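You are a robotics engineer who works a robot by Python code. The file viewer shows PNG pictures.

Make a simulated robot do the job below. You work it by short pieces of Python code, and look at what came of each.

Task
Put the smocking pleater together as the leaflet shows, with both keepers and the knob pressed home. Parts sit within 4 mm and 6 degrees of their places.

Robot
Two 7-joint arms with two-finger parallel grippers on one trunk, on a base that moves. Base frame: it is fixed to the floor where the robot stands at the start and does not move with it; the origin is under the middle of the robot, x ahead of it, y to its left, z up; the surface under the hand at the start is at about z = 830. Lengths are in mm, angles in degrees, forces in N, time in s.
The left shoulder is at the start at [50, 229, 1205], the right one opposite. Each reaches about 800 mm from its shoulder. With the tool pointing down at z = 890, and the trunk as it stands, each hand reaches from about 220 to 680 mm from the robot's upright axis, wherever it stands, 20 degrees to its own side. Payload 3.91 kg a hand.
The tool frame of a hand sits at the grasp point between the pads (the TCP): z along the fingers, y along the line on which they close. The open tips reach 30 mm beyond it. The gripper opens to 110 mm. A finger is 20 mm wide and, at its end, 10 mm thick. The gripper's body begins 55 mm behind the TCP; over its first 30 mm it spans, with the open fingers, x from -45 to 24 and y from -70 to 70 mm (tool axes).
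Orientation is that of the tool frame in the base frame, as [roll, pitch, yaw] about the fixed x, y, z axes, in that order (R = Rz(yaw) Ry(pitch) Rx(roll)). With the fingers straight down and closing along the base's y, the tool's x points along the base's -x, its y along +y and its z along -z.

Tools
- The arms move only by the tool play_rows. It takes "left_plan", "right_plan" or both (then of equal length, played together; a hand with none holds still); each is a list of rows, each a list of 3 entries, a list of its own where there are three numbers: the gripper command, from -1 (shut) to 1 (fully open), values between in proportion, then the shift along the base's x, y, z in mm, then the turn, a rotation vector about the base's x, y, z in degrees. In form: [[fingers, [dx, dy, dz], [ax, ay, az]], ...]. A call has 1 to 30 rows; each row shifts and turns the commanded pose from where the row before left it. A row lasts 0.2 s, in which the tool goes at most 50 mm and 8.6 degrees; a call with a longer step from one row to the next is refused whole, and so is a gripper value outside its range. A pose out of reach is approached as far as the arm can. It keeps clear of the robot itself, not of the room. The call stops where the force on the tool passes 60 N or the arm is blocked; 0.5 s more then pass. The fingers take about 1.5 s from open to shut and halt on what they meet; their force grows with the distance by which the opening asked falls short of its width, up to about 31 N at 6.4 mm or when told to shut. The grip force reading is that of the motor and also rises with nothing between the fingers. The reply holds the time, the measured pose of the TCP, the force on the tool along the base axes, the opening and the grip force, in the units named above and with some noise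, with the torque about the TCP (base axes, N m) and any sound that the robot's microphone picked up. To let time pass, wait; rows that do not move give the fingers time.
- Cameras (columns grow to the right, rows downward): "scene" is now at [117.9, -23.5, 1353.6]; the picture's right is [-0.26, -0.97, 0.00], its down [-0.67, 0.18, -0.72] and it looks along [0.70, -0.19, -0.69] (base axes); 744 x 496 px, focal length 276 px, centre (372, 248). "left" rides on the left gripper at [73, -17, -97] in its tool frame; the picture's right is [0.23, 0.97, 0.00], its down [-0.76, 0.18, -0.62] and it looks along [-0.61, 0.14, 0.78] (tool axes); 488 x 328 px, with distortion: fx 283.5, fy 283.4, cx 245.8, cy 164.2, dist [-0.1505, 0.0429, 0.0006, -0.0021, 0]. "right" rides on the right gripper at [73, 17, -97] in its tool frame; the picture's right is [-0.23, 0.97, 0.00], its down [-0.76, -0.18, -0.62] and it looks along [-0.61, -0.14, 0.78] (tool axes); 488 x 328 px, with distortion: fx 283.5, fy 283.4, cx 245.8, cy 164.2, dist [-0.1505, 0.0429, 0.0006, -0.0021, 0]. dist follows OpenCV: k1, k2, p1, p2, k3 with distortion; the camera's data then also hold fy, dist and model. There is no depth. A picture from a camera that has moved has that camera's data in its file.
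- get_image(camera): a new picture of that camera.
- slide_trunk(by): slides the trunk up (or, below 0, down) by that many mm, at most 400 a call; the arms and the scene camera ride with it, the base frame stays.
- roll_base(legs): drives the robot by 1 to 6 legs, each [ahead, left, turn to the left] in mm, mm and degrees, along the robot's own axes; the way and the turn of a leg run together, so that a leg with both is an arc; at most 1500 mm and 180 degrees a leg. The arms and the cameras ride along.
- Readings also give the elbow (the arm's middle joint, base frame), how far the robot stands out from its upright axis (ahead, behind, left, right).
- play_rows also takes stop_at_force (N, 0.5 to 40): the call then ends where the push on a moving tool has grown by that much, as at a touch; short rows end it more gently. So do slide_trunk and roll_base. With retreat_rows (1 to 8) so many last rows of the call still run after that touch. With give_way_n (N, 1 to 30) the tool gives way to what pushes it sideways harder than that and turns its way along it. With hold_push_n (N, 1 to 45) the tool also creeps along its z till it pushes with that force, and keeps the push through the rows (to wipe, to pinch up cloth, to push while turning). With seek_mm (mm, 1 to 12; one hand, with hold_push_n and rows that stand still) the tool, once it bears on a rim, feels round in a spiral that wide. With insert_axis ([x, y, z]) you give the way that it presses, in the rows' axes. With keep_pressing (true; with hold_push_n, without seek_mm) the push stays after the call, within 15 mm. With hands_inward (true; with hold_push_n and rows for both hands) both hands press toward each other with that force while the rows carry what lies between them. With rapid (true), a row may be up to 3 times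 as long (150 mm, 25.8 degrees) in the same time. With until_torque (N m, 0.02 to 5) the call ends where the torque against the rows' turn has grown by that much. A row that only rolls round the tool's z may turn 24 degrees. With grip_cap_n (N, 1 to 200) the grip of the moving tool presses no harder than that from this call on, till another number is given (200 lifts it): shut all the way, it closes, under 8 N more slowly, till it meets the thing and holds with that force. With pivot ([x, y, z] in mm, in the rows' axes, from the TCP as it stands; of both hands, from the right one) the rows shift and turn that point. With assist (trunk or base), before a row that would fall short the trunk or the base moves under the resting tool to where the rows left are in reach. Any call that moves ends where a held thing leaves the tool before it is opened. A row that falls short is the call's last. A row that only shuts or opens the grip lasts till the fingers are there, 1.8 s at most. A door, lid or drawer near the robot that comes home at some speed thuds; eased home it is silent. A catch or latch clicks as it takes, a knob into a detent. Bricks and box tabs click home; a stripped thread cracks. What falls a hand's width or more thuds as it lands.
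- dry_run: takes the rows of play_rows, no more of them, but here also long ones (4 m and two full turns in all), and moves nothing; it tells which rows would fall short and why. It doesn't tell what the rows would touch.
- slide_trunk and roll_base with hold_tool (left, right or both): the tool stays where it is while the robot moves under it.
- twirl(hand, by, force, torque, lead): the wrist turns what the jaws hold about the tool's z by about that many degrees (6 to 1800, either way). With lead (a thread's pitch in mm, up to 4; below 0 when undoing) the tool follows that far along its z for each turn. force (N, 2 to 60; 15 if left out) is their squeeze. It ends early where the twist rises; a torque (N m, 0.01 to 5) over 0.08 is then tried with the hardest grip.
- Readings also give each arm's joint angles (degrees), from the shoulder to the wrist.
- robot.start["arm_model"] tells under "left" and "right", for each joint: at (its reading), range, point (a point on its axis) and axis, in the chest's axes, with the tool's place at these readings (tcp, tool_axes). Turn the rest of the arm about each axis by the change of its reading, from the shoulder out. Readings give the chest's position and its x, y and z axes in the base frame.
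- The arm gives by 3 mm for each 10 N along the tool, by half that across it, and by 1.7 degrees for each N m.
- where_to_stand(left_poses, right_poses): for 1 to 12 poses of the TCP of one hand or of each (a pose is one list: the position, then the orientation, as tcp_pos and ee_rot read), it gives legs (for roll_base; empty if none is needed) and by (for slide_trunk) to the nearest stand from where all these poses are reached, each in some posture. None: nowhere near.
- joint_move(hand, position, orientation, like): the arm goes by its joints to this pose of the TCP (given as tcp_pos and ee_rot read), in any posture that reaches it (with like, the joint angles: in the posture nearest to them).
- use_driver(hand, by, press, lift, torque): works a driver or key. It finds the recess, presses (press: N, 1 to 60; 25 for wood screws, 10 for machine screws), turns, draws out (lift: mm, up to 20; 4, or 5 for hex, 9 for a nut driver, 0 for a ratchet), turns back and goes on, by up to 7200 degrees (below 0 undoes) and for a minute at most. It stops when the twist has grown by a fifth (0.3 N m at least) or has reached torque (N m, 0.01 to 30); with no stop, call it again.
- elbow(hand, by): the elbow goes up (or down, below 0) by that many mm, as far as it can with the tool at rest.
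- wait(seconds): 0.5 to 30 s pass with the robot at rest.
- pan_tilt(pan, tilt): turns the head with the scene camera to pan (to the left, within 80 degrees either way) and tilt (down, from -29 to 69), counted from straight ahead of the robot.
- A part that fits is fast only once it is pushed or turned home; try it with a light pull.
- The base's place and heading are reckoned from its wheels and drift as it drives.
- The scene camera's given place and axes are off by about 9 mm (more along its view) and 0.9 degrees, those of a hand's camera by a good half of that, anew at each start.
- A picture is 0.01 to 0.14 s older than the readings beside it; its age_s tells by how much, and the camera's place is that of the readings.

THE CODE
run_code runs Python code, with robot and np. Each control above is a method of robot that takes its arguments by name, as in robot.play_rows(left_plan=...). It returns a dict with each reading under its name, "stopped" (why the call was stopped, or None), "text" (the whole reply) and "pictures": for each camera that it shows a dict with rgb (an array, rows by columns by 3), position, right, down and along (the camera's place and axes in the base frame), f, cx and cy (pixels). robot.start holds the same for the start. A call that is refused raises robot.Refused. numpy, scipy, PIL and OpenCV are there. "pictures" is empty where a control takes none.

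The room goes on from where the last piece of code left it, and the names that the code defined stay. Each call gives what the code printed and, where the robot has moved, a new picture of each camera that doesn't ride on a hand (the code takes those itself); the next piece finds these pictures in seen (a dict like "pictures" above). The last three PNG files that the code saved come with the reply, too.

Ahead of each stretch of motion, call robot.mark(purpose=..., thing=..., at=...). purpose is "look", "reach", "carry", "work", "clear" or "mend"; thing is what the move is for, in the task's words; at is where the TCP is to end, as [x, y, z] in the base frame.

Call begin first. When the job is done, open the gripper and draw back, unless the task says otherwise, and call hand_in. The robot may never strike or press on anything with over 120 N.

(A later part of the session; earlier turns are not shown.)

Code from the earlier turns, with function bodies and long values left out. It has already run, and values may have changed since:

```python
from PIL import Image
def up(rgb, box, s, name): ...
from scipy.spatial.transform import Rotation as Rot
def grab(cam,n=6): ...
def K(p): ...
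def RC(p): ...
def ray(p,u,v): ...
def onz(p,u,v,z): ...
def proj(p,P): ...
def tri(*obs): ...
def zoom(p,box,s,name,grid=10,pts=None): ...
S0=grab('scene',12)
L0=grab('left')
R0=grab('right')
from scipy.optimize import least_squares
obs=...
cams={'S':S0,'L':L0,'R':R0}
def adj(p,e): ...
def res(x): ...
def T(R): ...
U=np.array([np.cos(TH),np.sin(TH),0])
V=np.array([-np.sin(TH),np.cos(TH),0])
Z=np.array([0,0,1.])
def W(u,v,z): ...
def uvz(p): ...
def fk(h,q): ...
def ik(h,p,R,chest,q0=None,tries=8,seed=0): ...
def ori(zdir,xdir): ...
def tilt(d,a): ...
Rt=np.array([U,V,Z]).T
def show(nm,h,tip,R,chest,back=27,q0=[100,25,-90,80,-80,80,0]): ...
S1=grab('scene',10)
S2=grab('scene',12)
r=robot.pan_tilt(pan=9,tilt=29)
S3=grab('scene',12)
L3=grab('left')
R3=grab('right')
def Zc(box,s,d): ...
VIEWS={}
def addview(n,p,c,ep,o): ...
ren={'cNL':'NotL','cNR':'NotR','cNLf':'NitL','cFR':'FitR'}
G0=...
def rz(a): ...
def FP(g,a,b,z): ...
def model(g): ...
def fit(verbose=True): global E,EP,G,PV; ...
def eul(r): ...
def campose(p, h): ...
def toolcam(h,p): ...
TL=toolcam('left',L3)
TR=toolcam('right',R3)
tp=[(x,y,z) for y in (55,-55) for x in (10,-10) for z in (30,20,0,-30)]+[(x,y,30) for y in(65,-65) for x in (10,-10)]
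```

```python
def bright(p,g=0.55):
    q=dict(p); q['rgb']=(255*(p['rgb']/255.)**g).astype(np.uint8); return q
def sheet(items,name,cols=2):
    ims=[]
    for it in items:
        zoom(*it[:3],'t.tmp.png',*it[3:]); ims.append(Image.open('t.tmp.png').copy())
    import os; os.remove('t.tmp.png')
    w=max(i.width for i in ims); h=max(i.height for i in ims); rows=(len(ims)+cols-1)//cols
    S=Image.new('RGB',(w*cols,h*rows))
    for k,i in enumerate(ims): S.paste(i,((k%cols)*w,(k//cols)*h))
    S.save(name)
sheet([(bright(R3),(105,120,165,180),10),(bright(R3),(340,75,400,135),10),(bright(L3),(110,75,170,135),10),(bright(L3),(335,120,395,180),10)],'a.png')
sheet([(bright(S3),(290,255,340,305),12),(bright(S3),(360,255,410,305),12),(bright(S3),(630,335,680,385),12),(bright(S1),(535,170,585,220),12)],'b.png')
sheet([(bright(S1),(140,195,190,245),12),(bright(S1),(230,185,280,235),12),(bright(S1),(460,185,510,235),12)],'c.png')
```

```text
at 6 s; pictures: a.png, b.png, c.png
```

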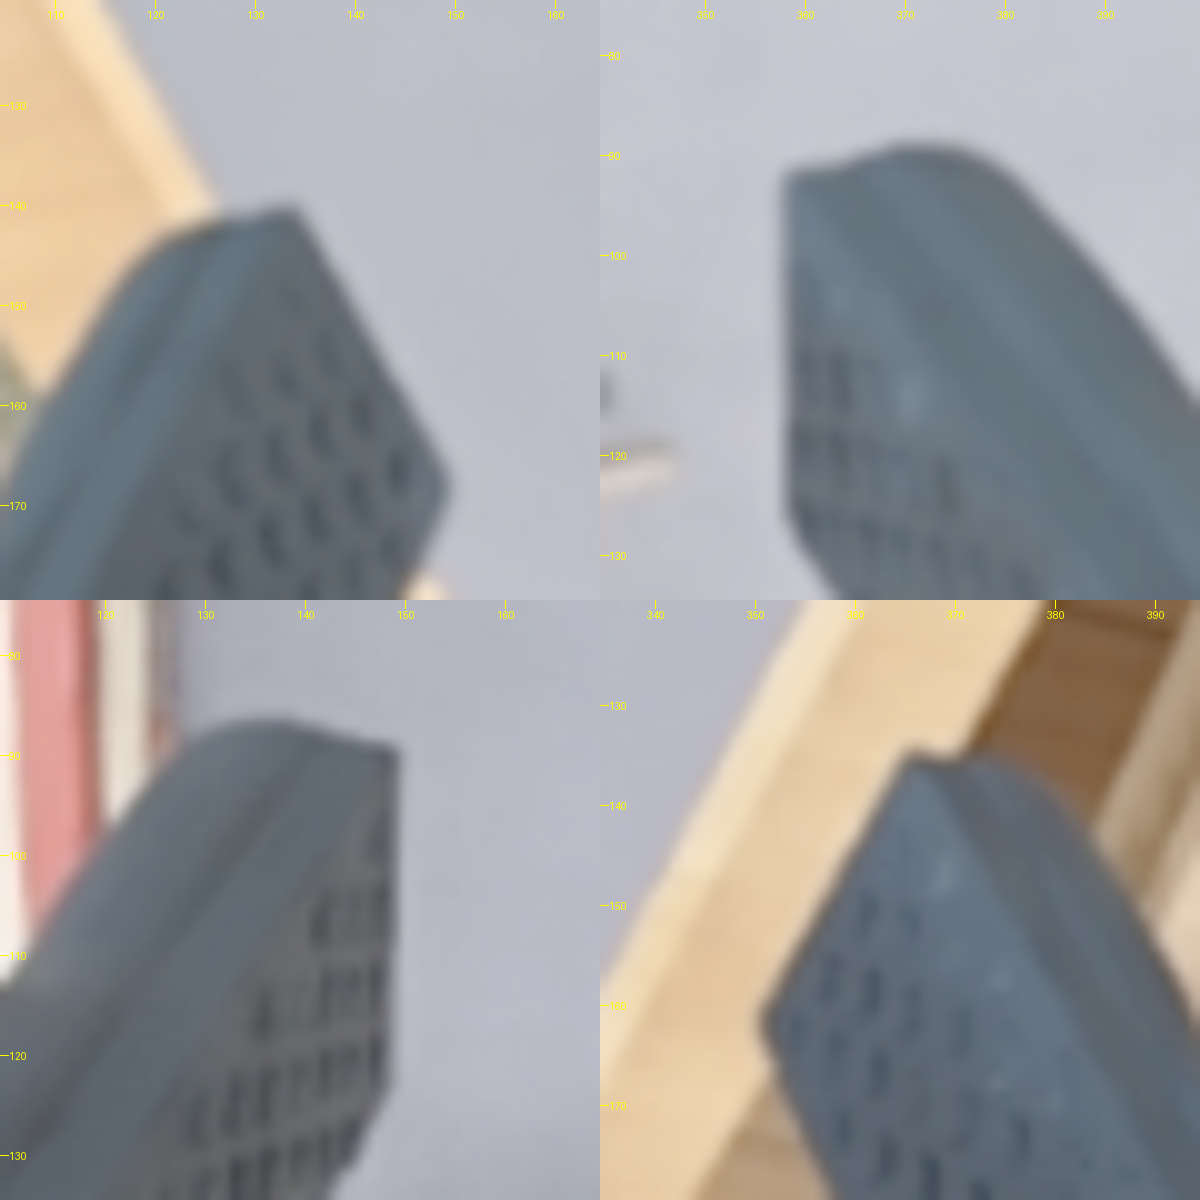

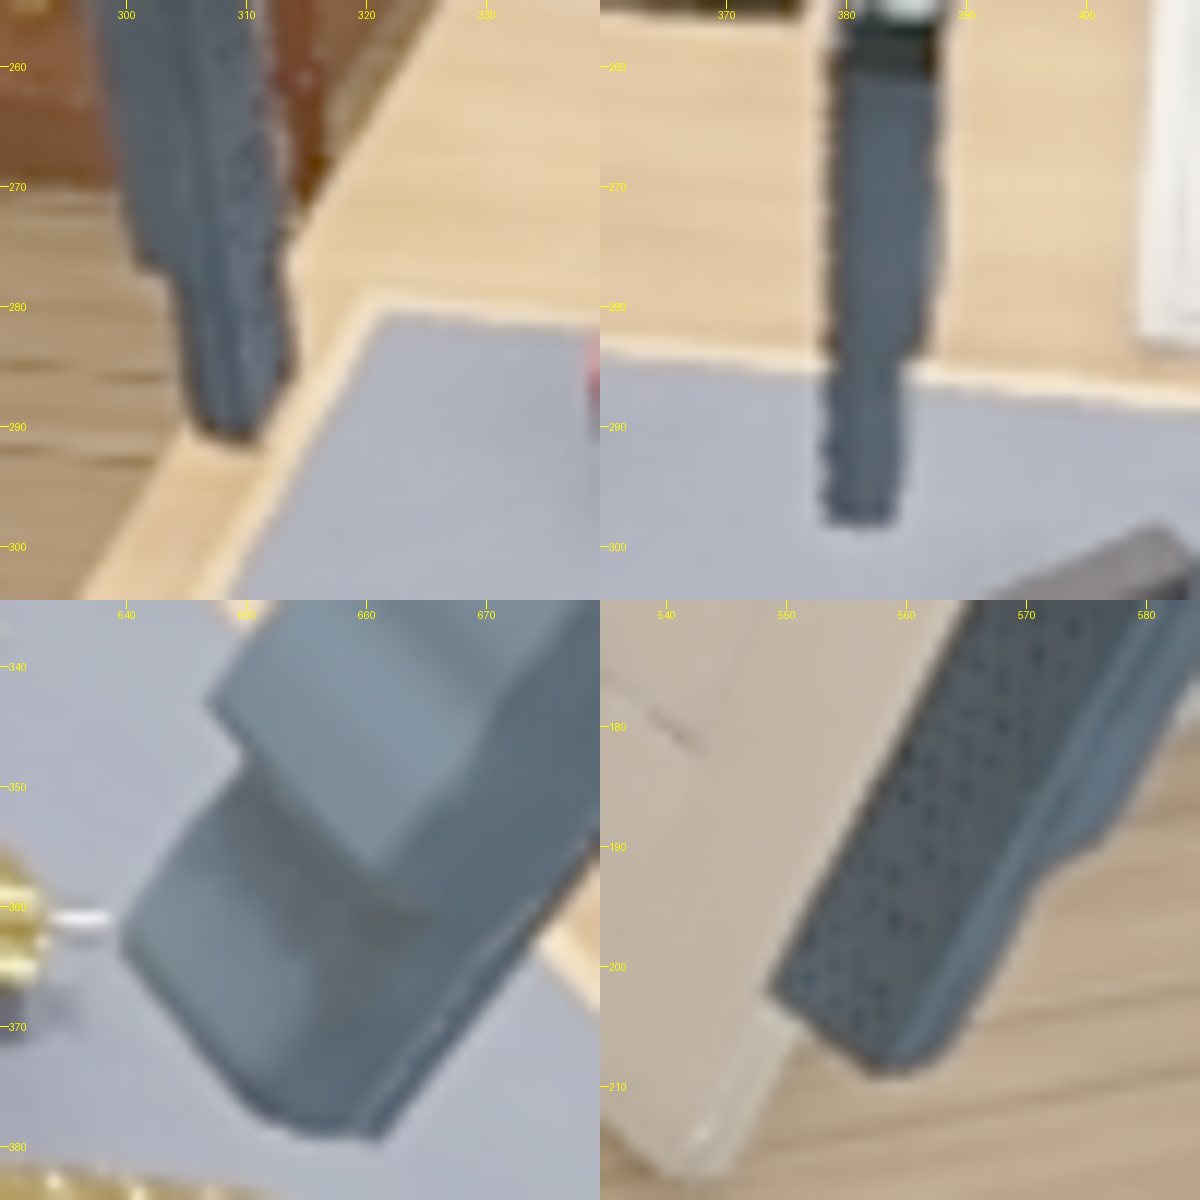

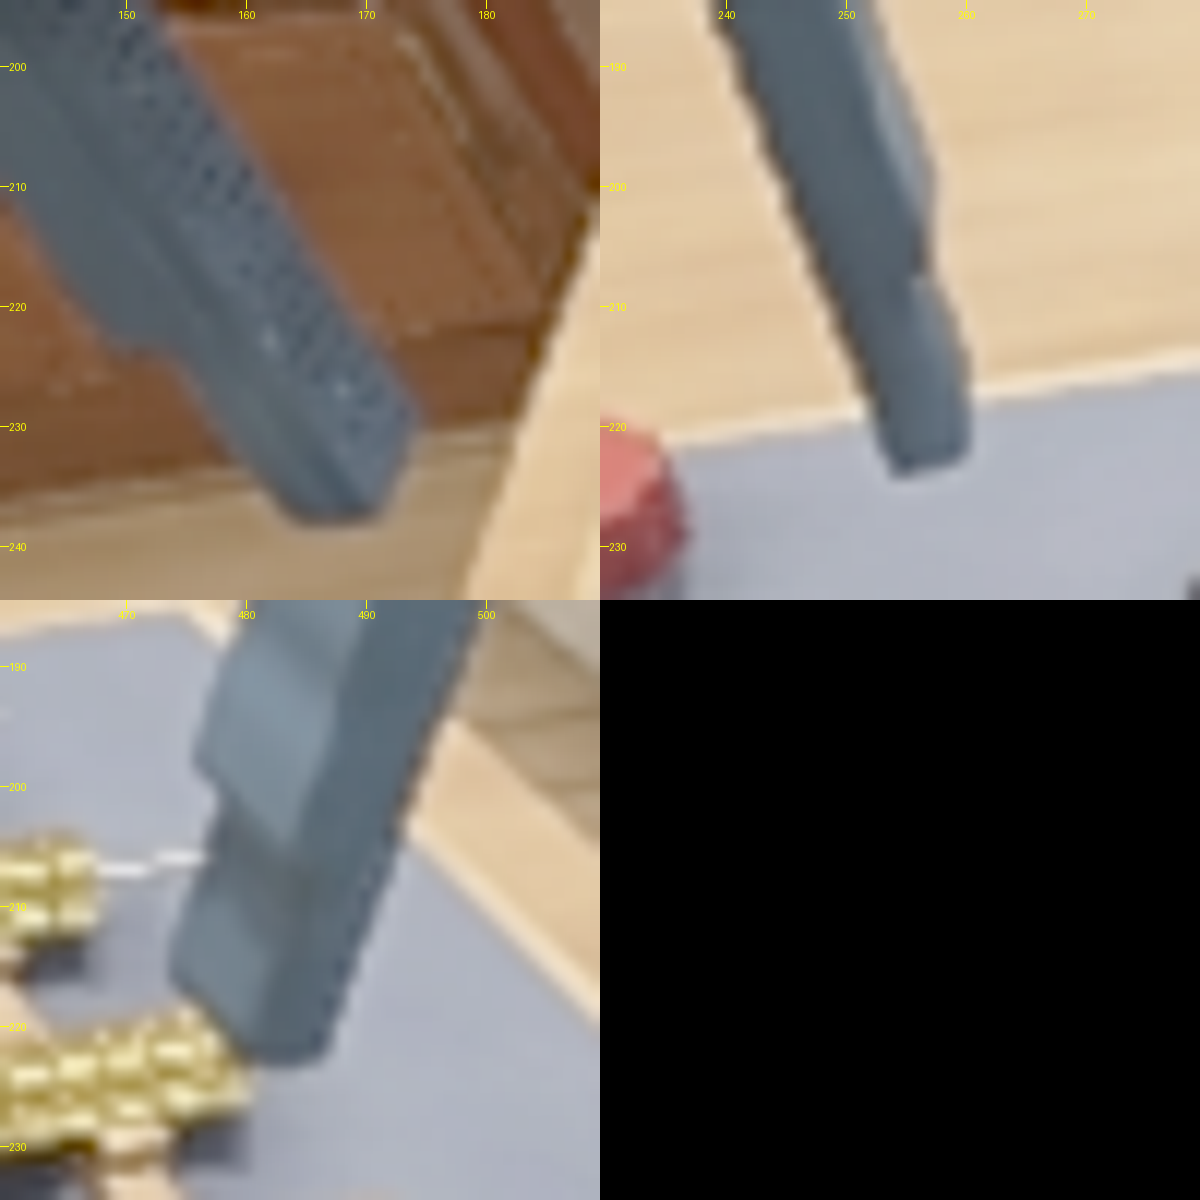

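```python
TIP={'L':{(1,-1):(149.6,89.1),(-1,-1):(148.9,123.3),(1,1):(365.1,134.1),(-1,1):(350.2,161.6)},
     'R':{(1,-1):(134.1,139.8),(-1,-1):(149.7,168.2),(1,1):(357.8,91.4),(-1,1):(358.1,126)}}
TC={'L':TL,'R':TR}
TP1={'L':(np.array([639.9,89.5,1035.6]),eul([180,-0.1,171.6])),'R':(np.array([463.9,-310.2,1060.2]),eul([180,0.15,171.7]))}
STIP={'S3':[('L',(1,1),(311.1,291.9)),('L',(-1,1),(314.3,285.8)),('L',(1,-1),(377.9,298.5)),('R',(1,1),(661.6,379.9))],
      'S1':[('R',(-1,-1),(548.3,202.2)),('R',(1,-1),(557.6,209.6)),('L',(1,1),(171.3,238.2)),('L',(-1,1),(174.8,229.6)),('L',(1,-1),(253.8,224.6)),('R',(1,1),(486.8,223.2))]}
G0.update(xf=10,yf=55,zf=26)
EXTRA=[]
def fit(verbose=True):
    global G,E,PV,EP
    gk=list(G0); vn=list(VIEWS); n=len(gk)
    def unpack(x):
        g=dict(zip(gk,x[:n])); E={c:x[n+6*i:n+6*i+6] for i,c in enumerate('SLR')}; ep=x[n+18:n+21]; pv={v:x[n+21+6*i:n+27+6*i] for i,v in enumerate(vn)}
        return g,E,ep,pv
    def res(x,det=False):
        g,E,ep,pv=unpack(x); M=model(g); r=[]; D={}
        tip=lambda s: np.array([s[0]*g['xf'],s[1]*g['yf'],g['zf']])
        for v in vn:
            p,c,e,o=VIEWS[v]; q=adj(p,E[c]+pv[v]); X=np.array([M[k] for k in o])
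            if e==0: X=X@rz(ep[2]).T+np.array([ep[0],ep[1],0])
            d=proj(q,X)-np.array(list(o.values())); D[v]=dict(zip(o,d)); r+=list(d.ravel()/(0.35 if c=='S' else 0.45))
            for h,s,uv in STIP.get(v,[]):
                d=proj(q,TP1[h][0]+TP1[h][1]@tip(s))[0]-uv; D[v][h+str(s)]=d; r+=list(d/0.6)
            r+=list(pv[v]/[.6,.6,.6,.08,.08,.08])
        for c in 'LR':
            d=proj(adj(TC[c],E[c]),[tip(s) for s in TIP[c]])-np.array(list(TIP[c].values())); r+=list(d.ravel()/0.4)
            if det: print(c,'tips',d.ravel())
        if det: return D
        r+=list(E['S']/[4,4,7,.55,.55,.55])+list(E['L']/[3,3,4,.4,.4,.4])+list(E['R']/[3,3,4,.4,.4,.4])+list(ep/[3,3,.3])
        r+=[(g['yf']-55)/.5]+[f(g,E) for f in EXTRA]
        r+=list((x[:n]-np.array(list(G0.values())))/50)
        return np.array(r)
    s=least_squares(res,np.r_[list(G0.values()),np.zeros(21+6*len(vn))],loss='soft_l1',f_scale=2,x_scale='jac')
    G,E,EP,PV=unpack(s.x); sd=np.sqrt(np.diag(np.linalg.inv(s.jac.T@s.jac)))
    if verbose:
        print('cost',s.cost,len(s.fun)); print(', '.join('%s %.1f(%.1f)'%(k,G[k],sd[i]) for i,k in enumerate(gk)))
        print({c:np.round(E[c],2).tolist() for c in E},np.round(EP,2).tolist())
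        for v,d in res(s.x,True).items(): print(v,np.round(PV[v],2).tolist(),{k:e.round(1).tolist() for k,e in d.items() if np.abs(e).max()>0.9})
fit()
```

```text
cost 103.58182943487911 484
fu 645.2(1.0), fv 7.3(0.3), fa -0.2(0.1), La 104.5(0.3), b0 -54.8(0.2), b1 55.0(0.3), zb 859.5(2.1), ai 88.3(0.3), ao 99.7(0.3), zt 917.3(2.1), bt 28.4(0.1), bb 37.4(0.2), bs 10.7(0.2), ws 3.7(0.2), zs 877.8(2.1), r1u 621.0(1.0), r1v -238.0(0.8), r2u 680.8(1.2), r2v -237.8(0.8), r3u 740.9(1.4), r3v -238.5(0.9), r4u 801.2(1.6), r4v -238.2(0.9), ra -0.5(0.1), rz 864.3(2.2), rl 100.1(0.3), rl2 119.5(0.7), kAu 532.4(0.9), kAv 178.7(0.5), kAa 28.7(0.5), kBu 768.7(1.6), kBv 102.0(0.4), kBa 41.2(0.4), kl 25.0(0.2), kw 6.7(0.1), kz 868.8(2.3), nu 824.3(4.9), nv 241.7(1.6), nz 867.0(4.3), xf 9.5(0.1), yf 55.6(0.2), zf 25.5(1.9)
{'S': [1.58, -1.07, 10.5, -0.33, -0.35, 0.53], 'L': [-5.64, -0.06, -1.15, -0.27, -0.52, 0.09], 'R': [0.69, -2.32, 3.81, -0.06, -0.07, 0.55]} [-0.13, -0.89, -0.09]
L tips [ 0.1  0.1 -0.2 -0.3  0.1  0.1 -0.3  0.1]
R tips [-0.2  0.   0.2 -0.3 -0.   0.1  0.   0.2]
S0 [-0.05, -0.09, -0.28, 0.02, 0.02, -0.01] {}
L0 [0.0, -0.1, 0.1, 0.01, -0.03, -0.02] {'bNL': [-0.9, 0.8]}
R0 [-0.02, 0.04, 0.18, -0.02, 0.0, -0.01] {'FitR': [1.1, 0.6]}
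S3 [0.22, 0.0, 0.2, -0.0, -0.01, 0.03] {}
S1 [-0.27, -0.11, -0.13, -0.04, -0.02, 0.0] {}
S2 [0.14, 0.18, 0.27, 0.01, 0.0, -0.01] {}
R3 [-0.11, -0.19, -0.33, 0.01, -0.01, -0.01] {}
L3 [1.03, 0.06, -0.07, -0.02, 0.08, -0.0] {}
at 6 s; pictures: none, as the robot has not moved
```

```python
ST=dict(r)
def chest(): return np.array(ST['chest position']),np.array(ST['chest axes']).T
print(chest())
Rp=ori(-Z,V); pp=W(621,-238,1005)
o=ik('right',pp,Rp,chest(),[90,54,-97,92,-90,83,-52],1)[0]; print(o)
qa=np.array(ST['right_joint angles']); qb=o[1]; cp,cR=chest()
for t in np.linspace(0,1,9):
    a,b,pts=fk('right',qa+(qb-qa)*t); print(round(t,2),uvz(cR@a+cp),(Rt.T@cR@b[:,2]).round(2).tolist(),uvz(cR@pts[3]+cp))
print(T(Rp))
```

```text
(array([ 136.5,   42.6, 1125.1]), array([[ 1. ,  0.1,  0. ],
       [-0.1,  1. ,  0. ],
       [ 0. ,  0. ,  1. ]]))
(0.0, array([ 108.,   54., -103.,   92.,  -79.,   92.,  -53.]), array([ 305., -456., 1182.]))
0.0 [ 504.8 -236.6 1060.6] [0.0, -0.0, -1.0] [ 268.  -419.9 1280.7]
0.12 [ 500.9 -306.2 1064.3] [0.06, 0.06, -1.0] [ 217.3 -446.1 1254. ]
0.25 [ 494.1 -349.  1046.7] [0.1, 0.17, -0.98] [ 188.1 -464.5 1210.5]
0.38 [ 497.3 -360.8 1016.1] [0.1, 0.28, -0.95] [ 185.1 -474.3 1162.1]
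0.5 [ 514.2 -344.7  986.1] [0.08, 0.37, -0.93] [ 207.3 -475.4 1121.4]
0.62 [ 540.1 -310.4  967.2] [0.03, 0.4, -0.91] [ 248.1 -467.9 1099. ]
0.75 [ 568.  -272.   963.2] [-0.03, 0.36, -0.93] [ 296.9 -452.7 1101.8]
0.88 [ 594.3 -244.2  974.4] [-0.05, 0.22, -0.97] [ 341.7 -431.1 1130.8]
1.0 [ 618.8 -238.4 1002.7] [-0.01, -0.0, -1.0] [ 370.9 -404.2 1182. ]
[180.0, 0.0, 81.30000000000003]
at 6 s; pictures: none, as the robot has not moved
```

```python
robot.mark(purpose="reach",thing="first plain roller",at=W(621,-238,884).tolist())
r=robot.joint_move(hand="right",position=pp.tolist(),orientation=T(Rp),like=[104,54,-101,92,-81,90,-53]); ST=dict(r)
def rep(r,h=None):
    print('t',r['t'],'stopped',r['stopped'])
    for hh in ([h] if h else ['left','right']):
        R=eul(r[hh+'_ee_rot'])
        print(hh,'uvz',uvz(np.array(r[hh+'_tcp_pos'])),'x',np.round(Rt.T@R[:,0],3).tolist(),'z',np.round(Rt.T@R[:,2],3).tolist(),'F',Rt.T@np.array(r[hh+'_contact_force']),'T',np.round(Rt.T@np.array(r[hh+'_ft_torque']),2).tolist(),'w',r[hh+'_gripper_width'],'gf',r[hh+'_grasp_force'],'q',r[hh+'_joint angles'])
    known=('left_','right_','t:','trunk','robot x','stands','chest','head')
    for l in r['text'].split('\n'):
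        if not l.startswith(known): print('  >>',l)
    print('base',r['robot x, y, heading'],'chest',r['chest position'])
rep(r)
R4=grab('right'); S4=grab('scene')
zoom(R4,(0,0,488,328),3,'a.png',20)
```

```text
t 10.5 stopped None
left uvz [ 619.3  185.9 1035.6] x [-1.0, -0.007, 0.002] z [-0.002, -0.0, -1.0] F [ 0.3 -0.4 -0.3] T [-0.01, -0.0, -0.01] w 110.1 gf 0.0 q [101.9, 29.8, -89.0, 88.6, -79.8, 97.1, -120.4]
right uvz [ 621.7 -237.8 1004.8] x [0.002, 1.0, 0.0] z [0.002, -0.0, -1.0] F [-0.3 -0.6 -0.6] T [0.05, -0.02, 0.01] w 110.0 gf 0.0 q [104.7, 54.7, -98.1, 92.5, -81.5, 93.3, -52.1]
base [138.0, 43.4, -8.5] chest [138.1, 42.9, 1125.8]
at 10 s; pictures: scene, a.png
```

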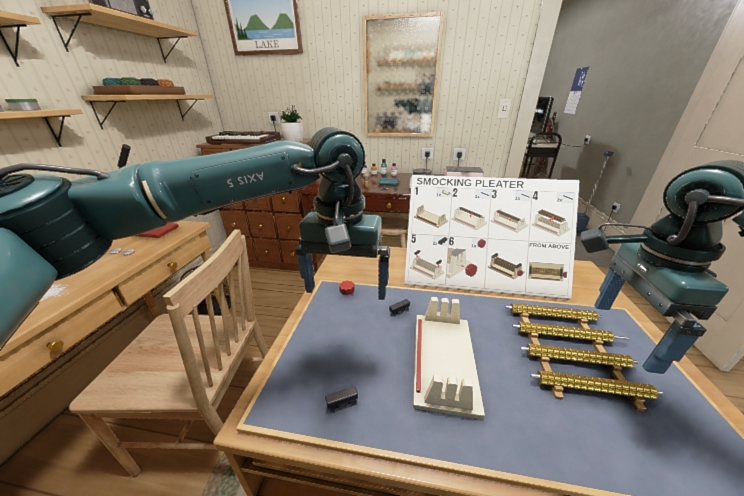

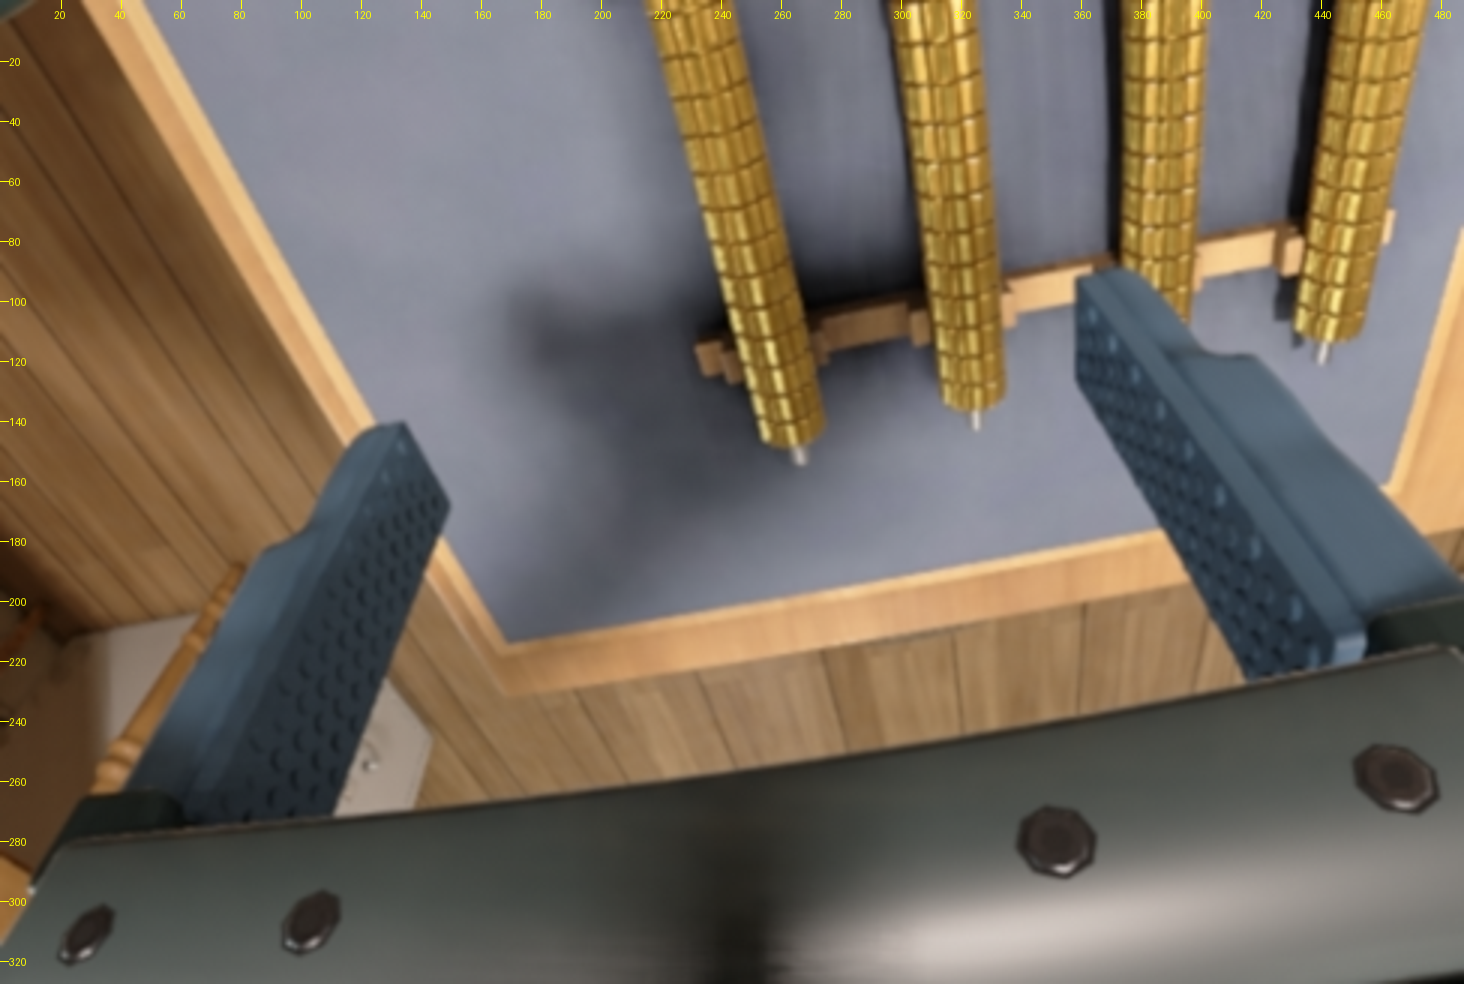

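```python
M=model(G); Rc=adj(R4,E['R'])
pts=proj(Rc,[M['r1-'],M['r2-'],M['r4-']]); print(pts)
sheet([(R4,(240,120,290,170),12,10,pts),(R4,(300,105,350,155),12,10,pts),(R4,(415,85,465,135),12,10,pts),(R4,(205,0,255,50),12)],'a.png')
sheet([(bright(S4),(590,275,640,325),12),(bright(S4),(635,335,685,385),12)],'b.png')
```

```text
[[265.  153.8]
 [322.9 142.1]
 [438.1 119.9]]
at 10 s; pictures: a.png, b.png
```

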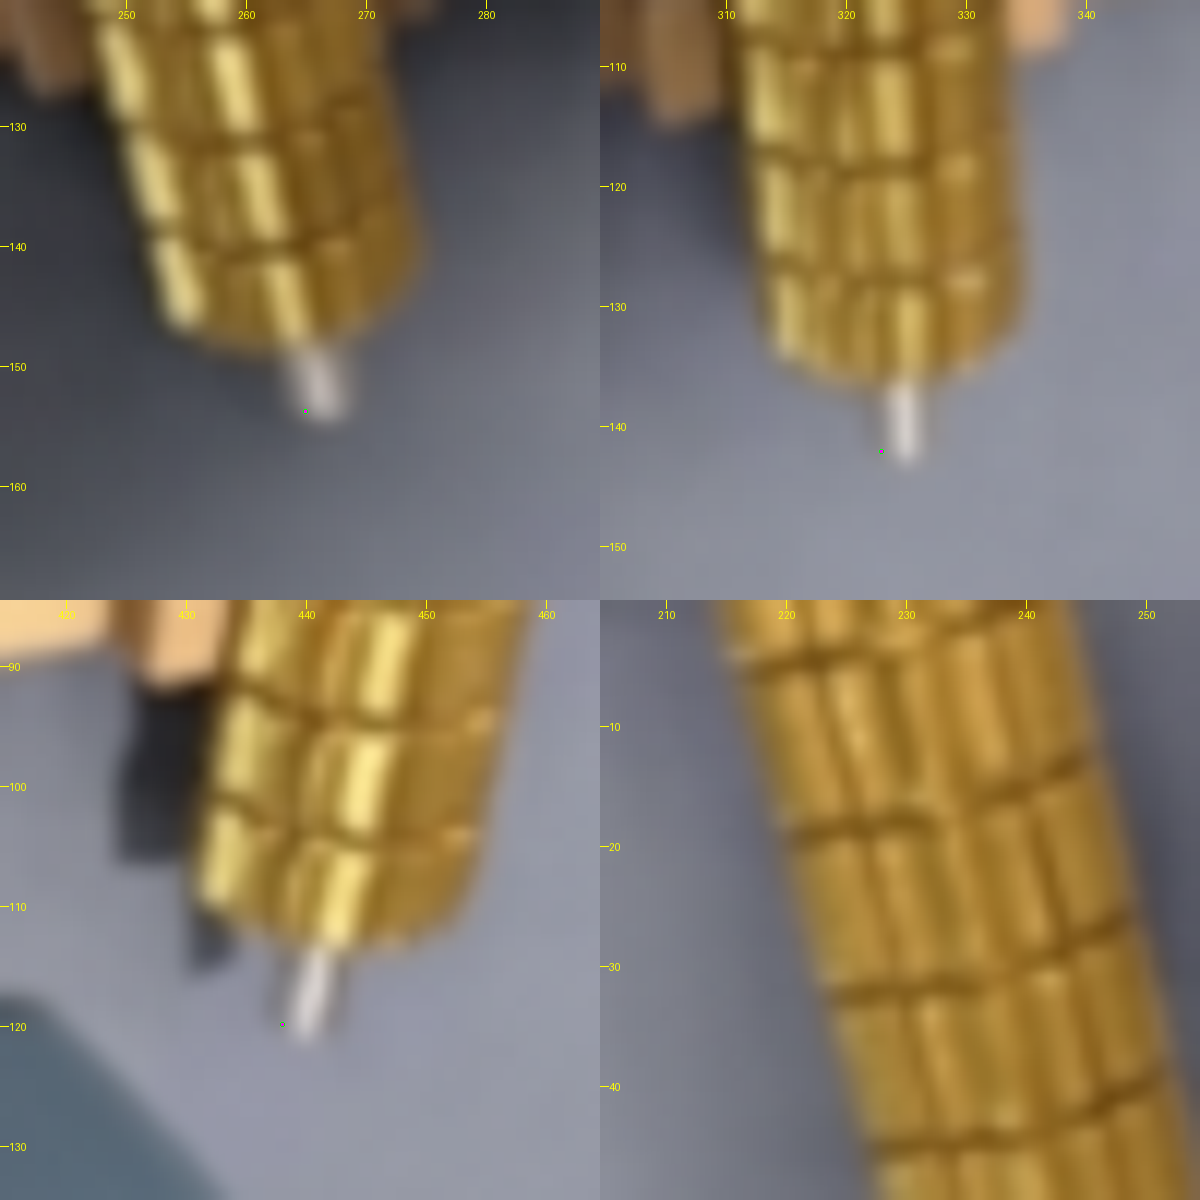

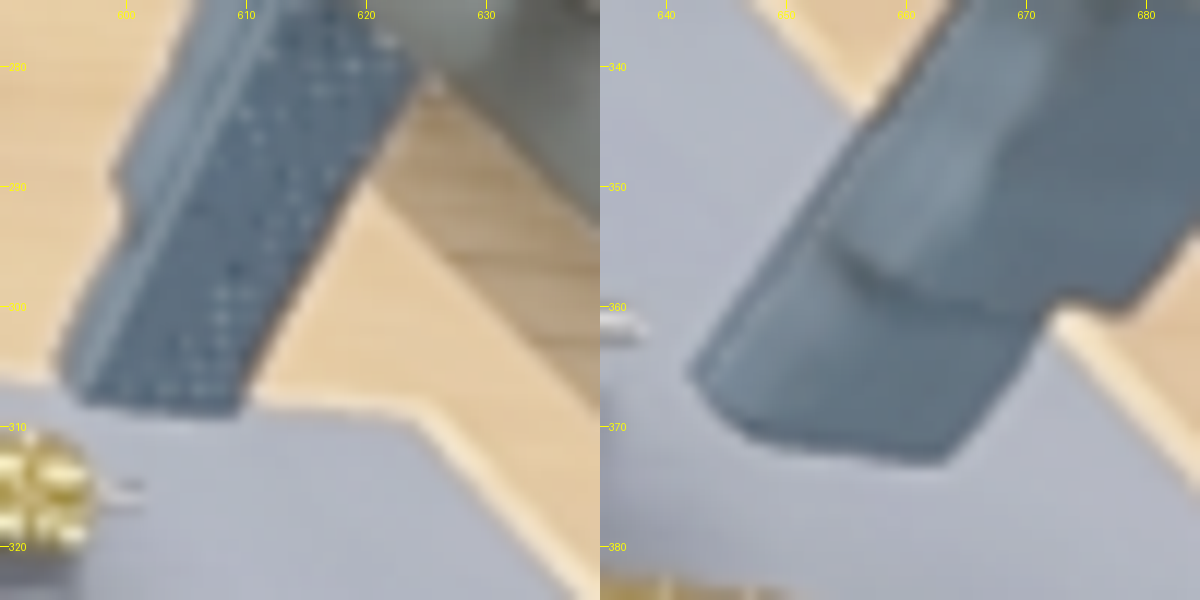

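```python
addview('R4',R4,'R',1,{'r1-':(266.1,152.8),'r2-':(324.6,141.3),'r4-':(439.7,119.3)})
addview('S4',S4,'S',1,{k:v for k,v in VIEWS['S3'][3].items() if k in('bNL','bNR','bFR','bFL','NobR','FibL','FibR','NotR')})
TP1['R4']=(np.array(ST['right_tcp_pos']),eul(ST['right_ee_rot']))
STIP['S4']=[('R4',(1,1),(596.2,308)),('R4',(-1,1),(609.5,309.4)),('R4',(1,-1),(641.75,365.7))]
fit()
Rc=adj(R4,E['R']+PV['R4'])
for a,b in (((214.3,0),(243.6,0)),((227,49),(253.8,44)),((251.8,140),(274.5,137))):
    A=uvz(onz(Rc,*a,G['rz']));B=uvz(onz(Rc,*b,G['rz'])); print(A,B,B[0]-A[0],(A+B)/2)
```

```text
cost 108.94941580479403 524
fu 645.7(0.7), fv 7.3(0.3), fa -0.1(0.1), La 104.7(0.3), b0 -54.9(0.2), b1 55.1(0.3), zb 859.7(2.1), ai 88.5(0.3), ao 99.8(0.3), zt 917.4(2.0), bt 28.4(0.1), bb 37.4(0.1), bs 10.7(0.2), ws 3.7(0.2), zs 878.0(2.0), r1u 621.7(0.6), r1v -238.3(0.5), r2u 681.9(0.7), r2v -238.1(0.6), r3u 742.1(0.9), r3v -238.8(0.7), r4u 802.5(1.0), r4v -238.6(0.7), ra -0.5(0.1), rz 864.4(2.0), rl 100.2(0.2), rl2 119.7(0.6), kAu 532.7(0.8), kAv 178.7(0.5), kAa 28.8(0.5), kBu 769.5(1.3), kBv 102.2(0.4), kBa 41.2(0.4), kl 25.1(0.2), kw 6.8(0.1), kz 868.9(2.2), nu 825.4(4.7), nv 242.2(1.5), nz 867.0(4.2), xf 9.5(0.1), yf 55.6(0.2), zf 25.2(1.8)
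{'S': [1.83, -0.96, 10.3, -0.28, -0.39, 0.5], 'L': [-5.73, -0.03, -1.48, -0.35, -0.48, 0.06], 'R': [0.82, -2.36, 3.49, -0.17, -0.12, 0.54]} [-0.0, -0.72, -0.1]
L tips [ 0.1  0.  -0.2 -0.3  0.1  0.2 -0.3  0.1]
R tips [-0.2 -0.   0.2 -0.4  0.   0.1  0.1  0.2]
S0 [-0.03, -0.11, -0.28, 0.03, 0.03, -0.0] {}
L0 [-0.02, -0.09, 0.08, 0.01, -0.04, -0.03] {'bNL': [-0.9, 0.8]}
R0 [0.03, 0.01, 0.19, -0.01, 0.01, -0.01] {'FitR': [1.1, 0.6]}
S3 [0.23, 0.01, 0.11, 0.01, -0.01, 0.03] {}
S1 [-0.2, -0.12, -0.09, -0.03, -0.02, 0.01] {}
S2 [0.12, 0.15, 0.28, 0.02, -0.0, -0.01] {}
R3 [-0.08, -0.11, -0.22, 0.01, -0.01, -0.01] {}
L3 [1.05, 0.2, 0.01, -0.03, 0.08, -0.01] {}
R4 [-0.17, 0.31, 0.09, -0.03, -0.02, -0.0] {}
S4 [-0.07, 0.05, 0.04, -0.04, -0.0, -0.02] {'R4(1, -1)': [-0.1, -0.9]}
[ 611.7 -189.1  864.4] [ 632.9 -194.4  864.4] 21.251277464145687 [ 622.3 -191.7  864.4]
[ 610.8 -227.4  864.4] [ 632.8 -228.7  864.4] 22.07070312210078 [ 621.8 -228.1  864.4]
[ 610.1 -319.4  864.4] [ 632.7 -321.3  864.4] 22.548905146424204 [ 621.4 -320.3  864.4]
at 10 s; pictures: none, as the robot has not moved
```

```python
from scipy.spatial.transform import Slerp
CMD={'right':[pp.copy(),Rp.copy(),110.],'left':[np.array(ST['left_tcp_pos']),eul(ST['left_ee_rot']),110.]}
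gcmd=lambda w: float(np.clip(w/55-1,-1,1))
def bez(P,t):
    P=[np.array(p,float) for p in P]
    while len(P)>1: P=[a*(1-t)+b*t for a,b in zip(P[:-1],P[1:])]
    return P[0]
def ease(t,k=1.): return (1-k)*t+k*(3*t*t-2*t**3)
def curve(p0,R0,ctrl,R1=None,n=None,w=None,rspan=(0,1),k=0.7,vmax=45,amax=8.0,nmin=2):
    """poses along a Bezier curve; w: width or function of progress"""
    P=[p0]+list(ctrl); R1=R0 if R1 is None else R1
    rv=Rot.from_matrix(R1@R0.T).as_rotvec()
    for m in ([n] if n else range(nmin,80)):
        out=[]
        for i in range(1,m+1):
            s=ease(i/m,k); f=np.clip((s-rspan[0])/(rspan[1]-rspan[0]),0,1)
            out.append((bez(P,s),Rot.from_rotvec(rv*f).as_matrix()@R0,w(i/m) if callable(w) else w))
        q=[(p0,R0,0)]+out
        if n or all(np.linalg.norm(b[0]-a[0])<=vmax and np.degrees(Rot.from_matrix(b[1]@a[1].T).magnitude())<=amax for a,b in zip(q[:-1],q[1:])): return out
def torows(h,poses):
    p,R,w=CMD[h]; rows=[]
    for p1,R1,w1 in poses:
        w=w if w1 is None else w1
        rows.append([gcmd(w),(p1-p).round(3).tolist(),Rot.from_matrix(R1@R.T).as_rotvec(degrees=True).round(3).tolist()]); p,R=p1,R1
    return rows,[p.copy(),R.copy(),w]
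def play(plans,dry=False,quiet=False,**kw):
    global ST
    a={};ends={}
    n=max(len(v) for v in plans.values())
    for h,poses in plans.items():
        poses=list(poses)+[poses[-1]]*(n-len(poses))
        a[h+'_plan'],ends[h]=torows(h,poses)
    if dry:
        r=robot.dry_run(**a); print(n,'rows',r['text']); return r
    r=robot.play_rows(**a,**kw); ST=dict(r)
    for h in plans:
        CMD[h]=ends[h]
        if r['stopped'] or 'hold_push_n' in kw or 'give_way_n' in kw: CMD[h]=[np.array(r[h+'_tcp_pos']),eul(r[h+'_ee_rot']),ends[h][2]]
    if not quiet:
        rep(r,list(plans)[0] if len(plans)==1 else None)
        for h in plans: print(h,'meas-cmd',uvz(np.array(r[h+'_tcp_pos'])-ends[h][0]),np.round(Rt.T@Rot.from_matrix(eul(r[h+'_ee_rot'])@ends[h][1].T).as_rotvec(degrees=True),2).tolist())
    return r
def here(h,w=None,n=1): return [(CMD[h][0],CMD[h][1],w)]*n
VR=rz(G['ra'])@V; UR=rz(G['ra'])@U
g1=W(G['r1u'],G['r1v'],G['rz']+G['zf']-6); Rg=ori(-Z,VR)
pl=curve(*CMD['right'][:2],[g1],Rg,n=7,w=42)
pl+=[(g1,Rg,12)]
r=play({'right':pl})
R5=grab('right'); S5=grab('scene')
zoom(R5,(0,0,488,328),3,'a.png',20)
```

```text
t 12.9 stopped None
right uvz [ 621.3 -238.2  883.1] x [0.01, 1.0, -0.002] z [-0.002, -0.002, -1.0] F [0.6 0.2 0.1] T [0.01, -0.04, -0.03] w 20.0 gf 25.7 q [94.1, 54.4, -104.5, 93.0, -88.2, 78.9, -50.9]
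  >> right joints allow a turn about the tool's z of: [220.0, -120.0]
base [138.0, 43.4, -8.5] chest [137.4, 41.7, 1122.4]
right meas-cmd [-0.5  0.1 -0.5] [-0.1, 0.1, -0.11]
at 13 s; pictures: scene, a.png
```

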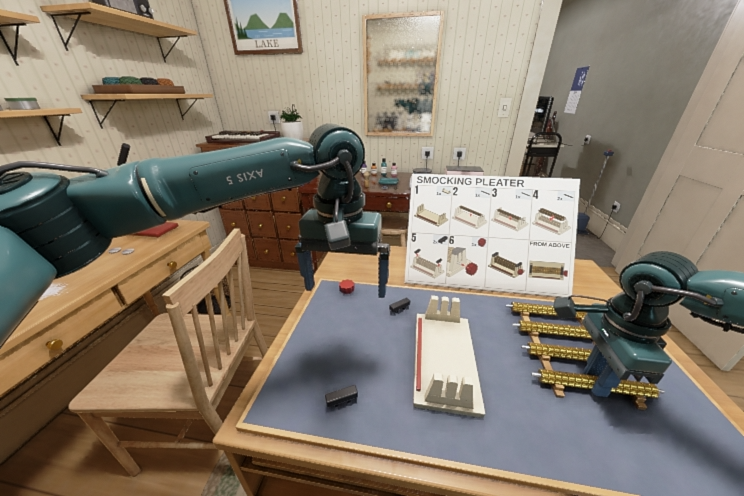

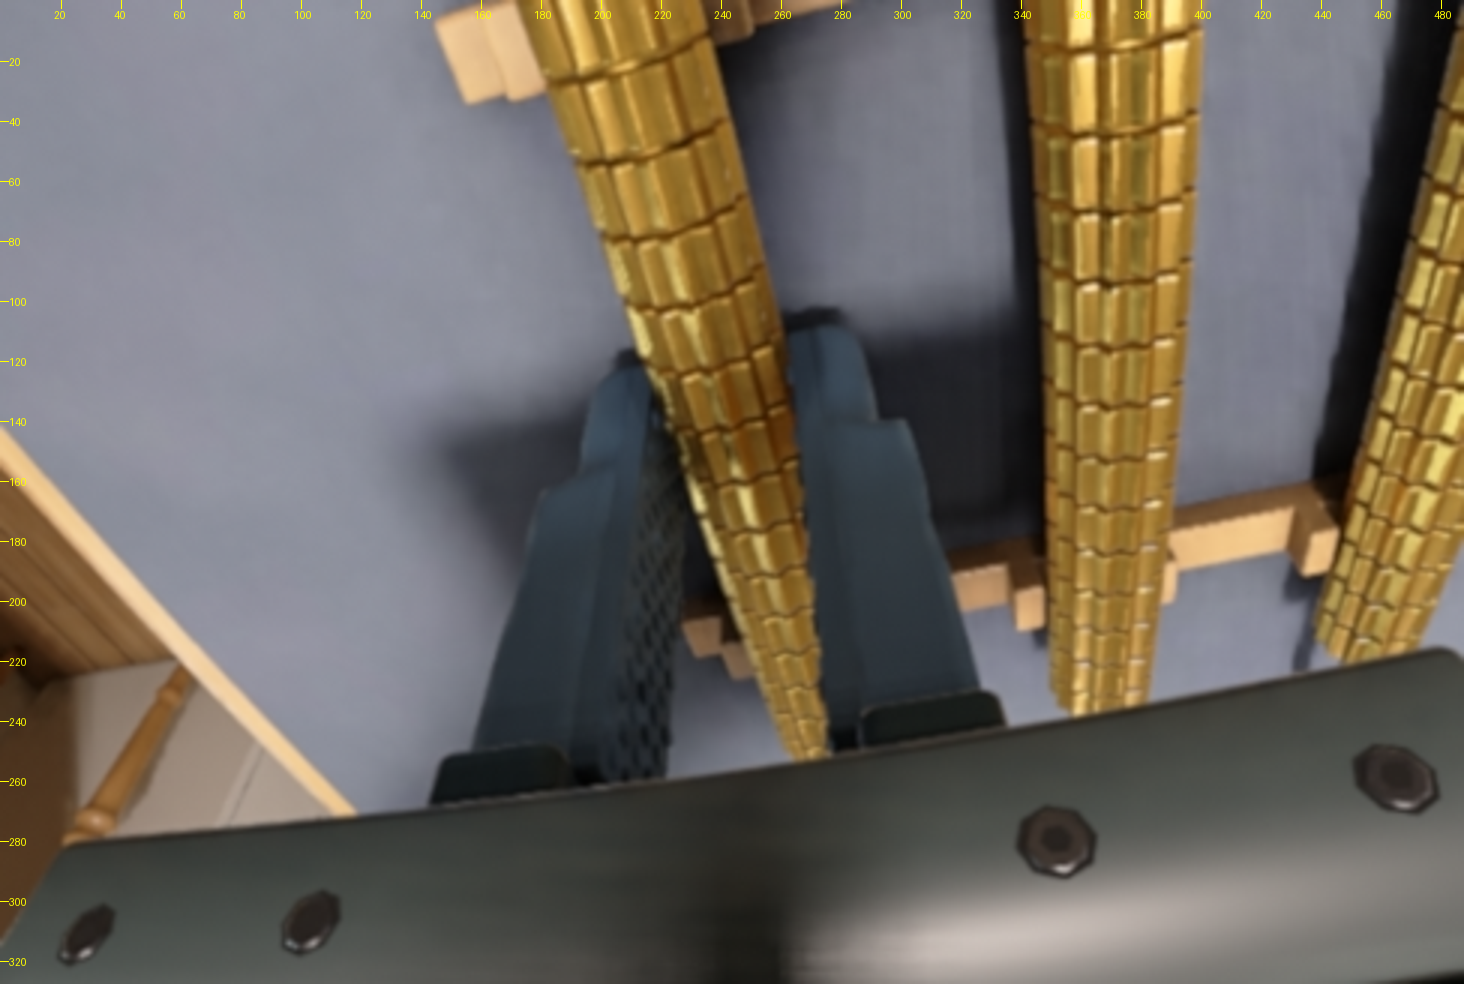

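```python
UF=rz(G['fa'])@U; VF=rz(G['fa'])@V
OFF=G['zf']-6
tg=FP(G,0,-G['bs'],G['zt']+13.5+OFF); Rq=ori(-Z,-UF)
p0,R0_,_=CMD['right']
pl=curve(p0,R0_,[p0+Z*120,tg+Z*50-V*40,tg],Rq,rspan=(0.1,0.93),k=0.5,amax=8.3)
print([uvz(p[0]).round().tolist() for p in pl])
play({'right':pl},dry=True)
robot.mark(purpose="carry",thing="first plain roller",at=FP(G,0,-G['bs'],G['zs']+3+OFF).tolist())
r=play({'right':pl})
R6=grab('right'); S6=grab('scene'); L6=grab('left')
zoom(R6,(0,0,488,328),3,'a.png',20)
zoom(S6,(400,290,510,425),9,'b.png')
zoom(L6,(0,0,200,200),6,'c.png')
```

```text
[[622.0, -238.0, 896.0], [622.0, -235.0, 909.0], [623.0, -229.0, 924.0], [624.0, -220.0, 939.0], [626.0, -207.0, 952.0], [628.0, -190.0, 963.0], [630.0, -170.0, 972.0], [632.0, -148.0, 979.0], [635.0, -124.0, 982.0], [638.0, -100.0, 983.0], [640.0, -78.0, 981.0], [642.0, -57.0, 978.0], [643.0, -40.0, 973.0], [645.0, -26.0, 967.0], [645.0, -15.0, 961.0], [646.0, -8.0, 955.0], [646.0, -3.0, 950.0]]
17 rows every row is in reach
t 17.4 stopped None
right uvz [645.1  -4.  950.5] x [-1.0, 0.003, 0.002] z [-0.002, -0.003, -1.0] F [-0.2  0.4 -4.4] T [0.03, 0.03, -0.02] w 20.0 gf 25.8 q [96.4, 20.2, -96.9, 80.2, -83.3, 86.6, -120.0]
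  >> right joints allow a turn about the tool's z of: [310.0, -50.0]
base [138.0, 43.4, -8.5] chest [138.0, 42.7, 1125.2]
right meas-cmd [-0.6 -0.5  0.4] [-0.2, 0.1, -0.06]
at 17 s; pictures: scene, a.png, b.png, c.png
```

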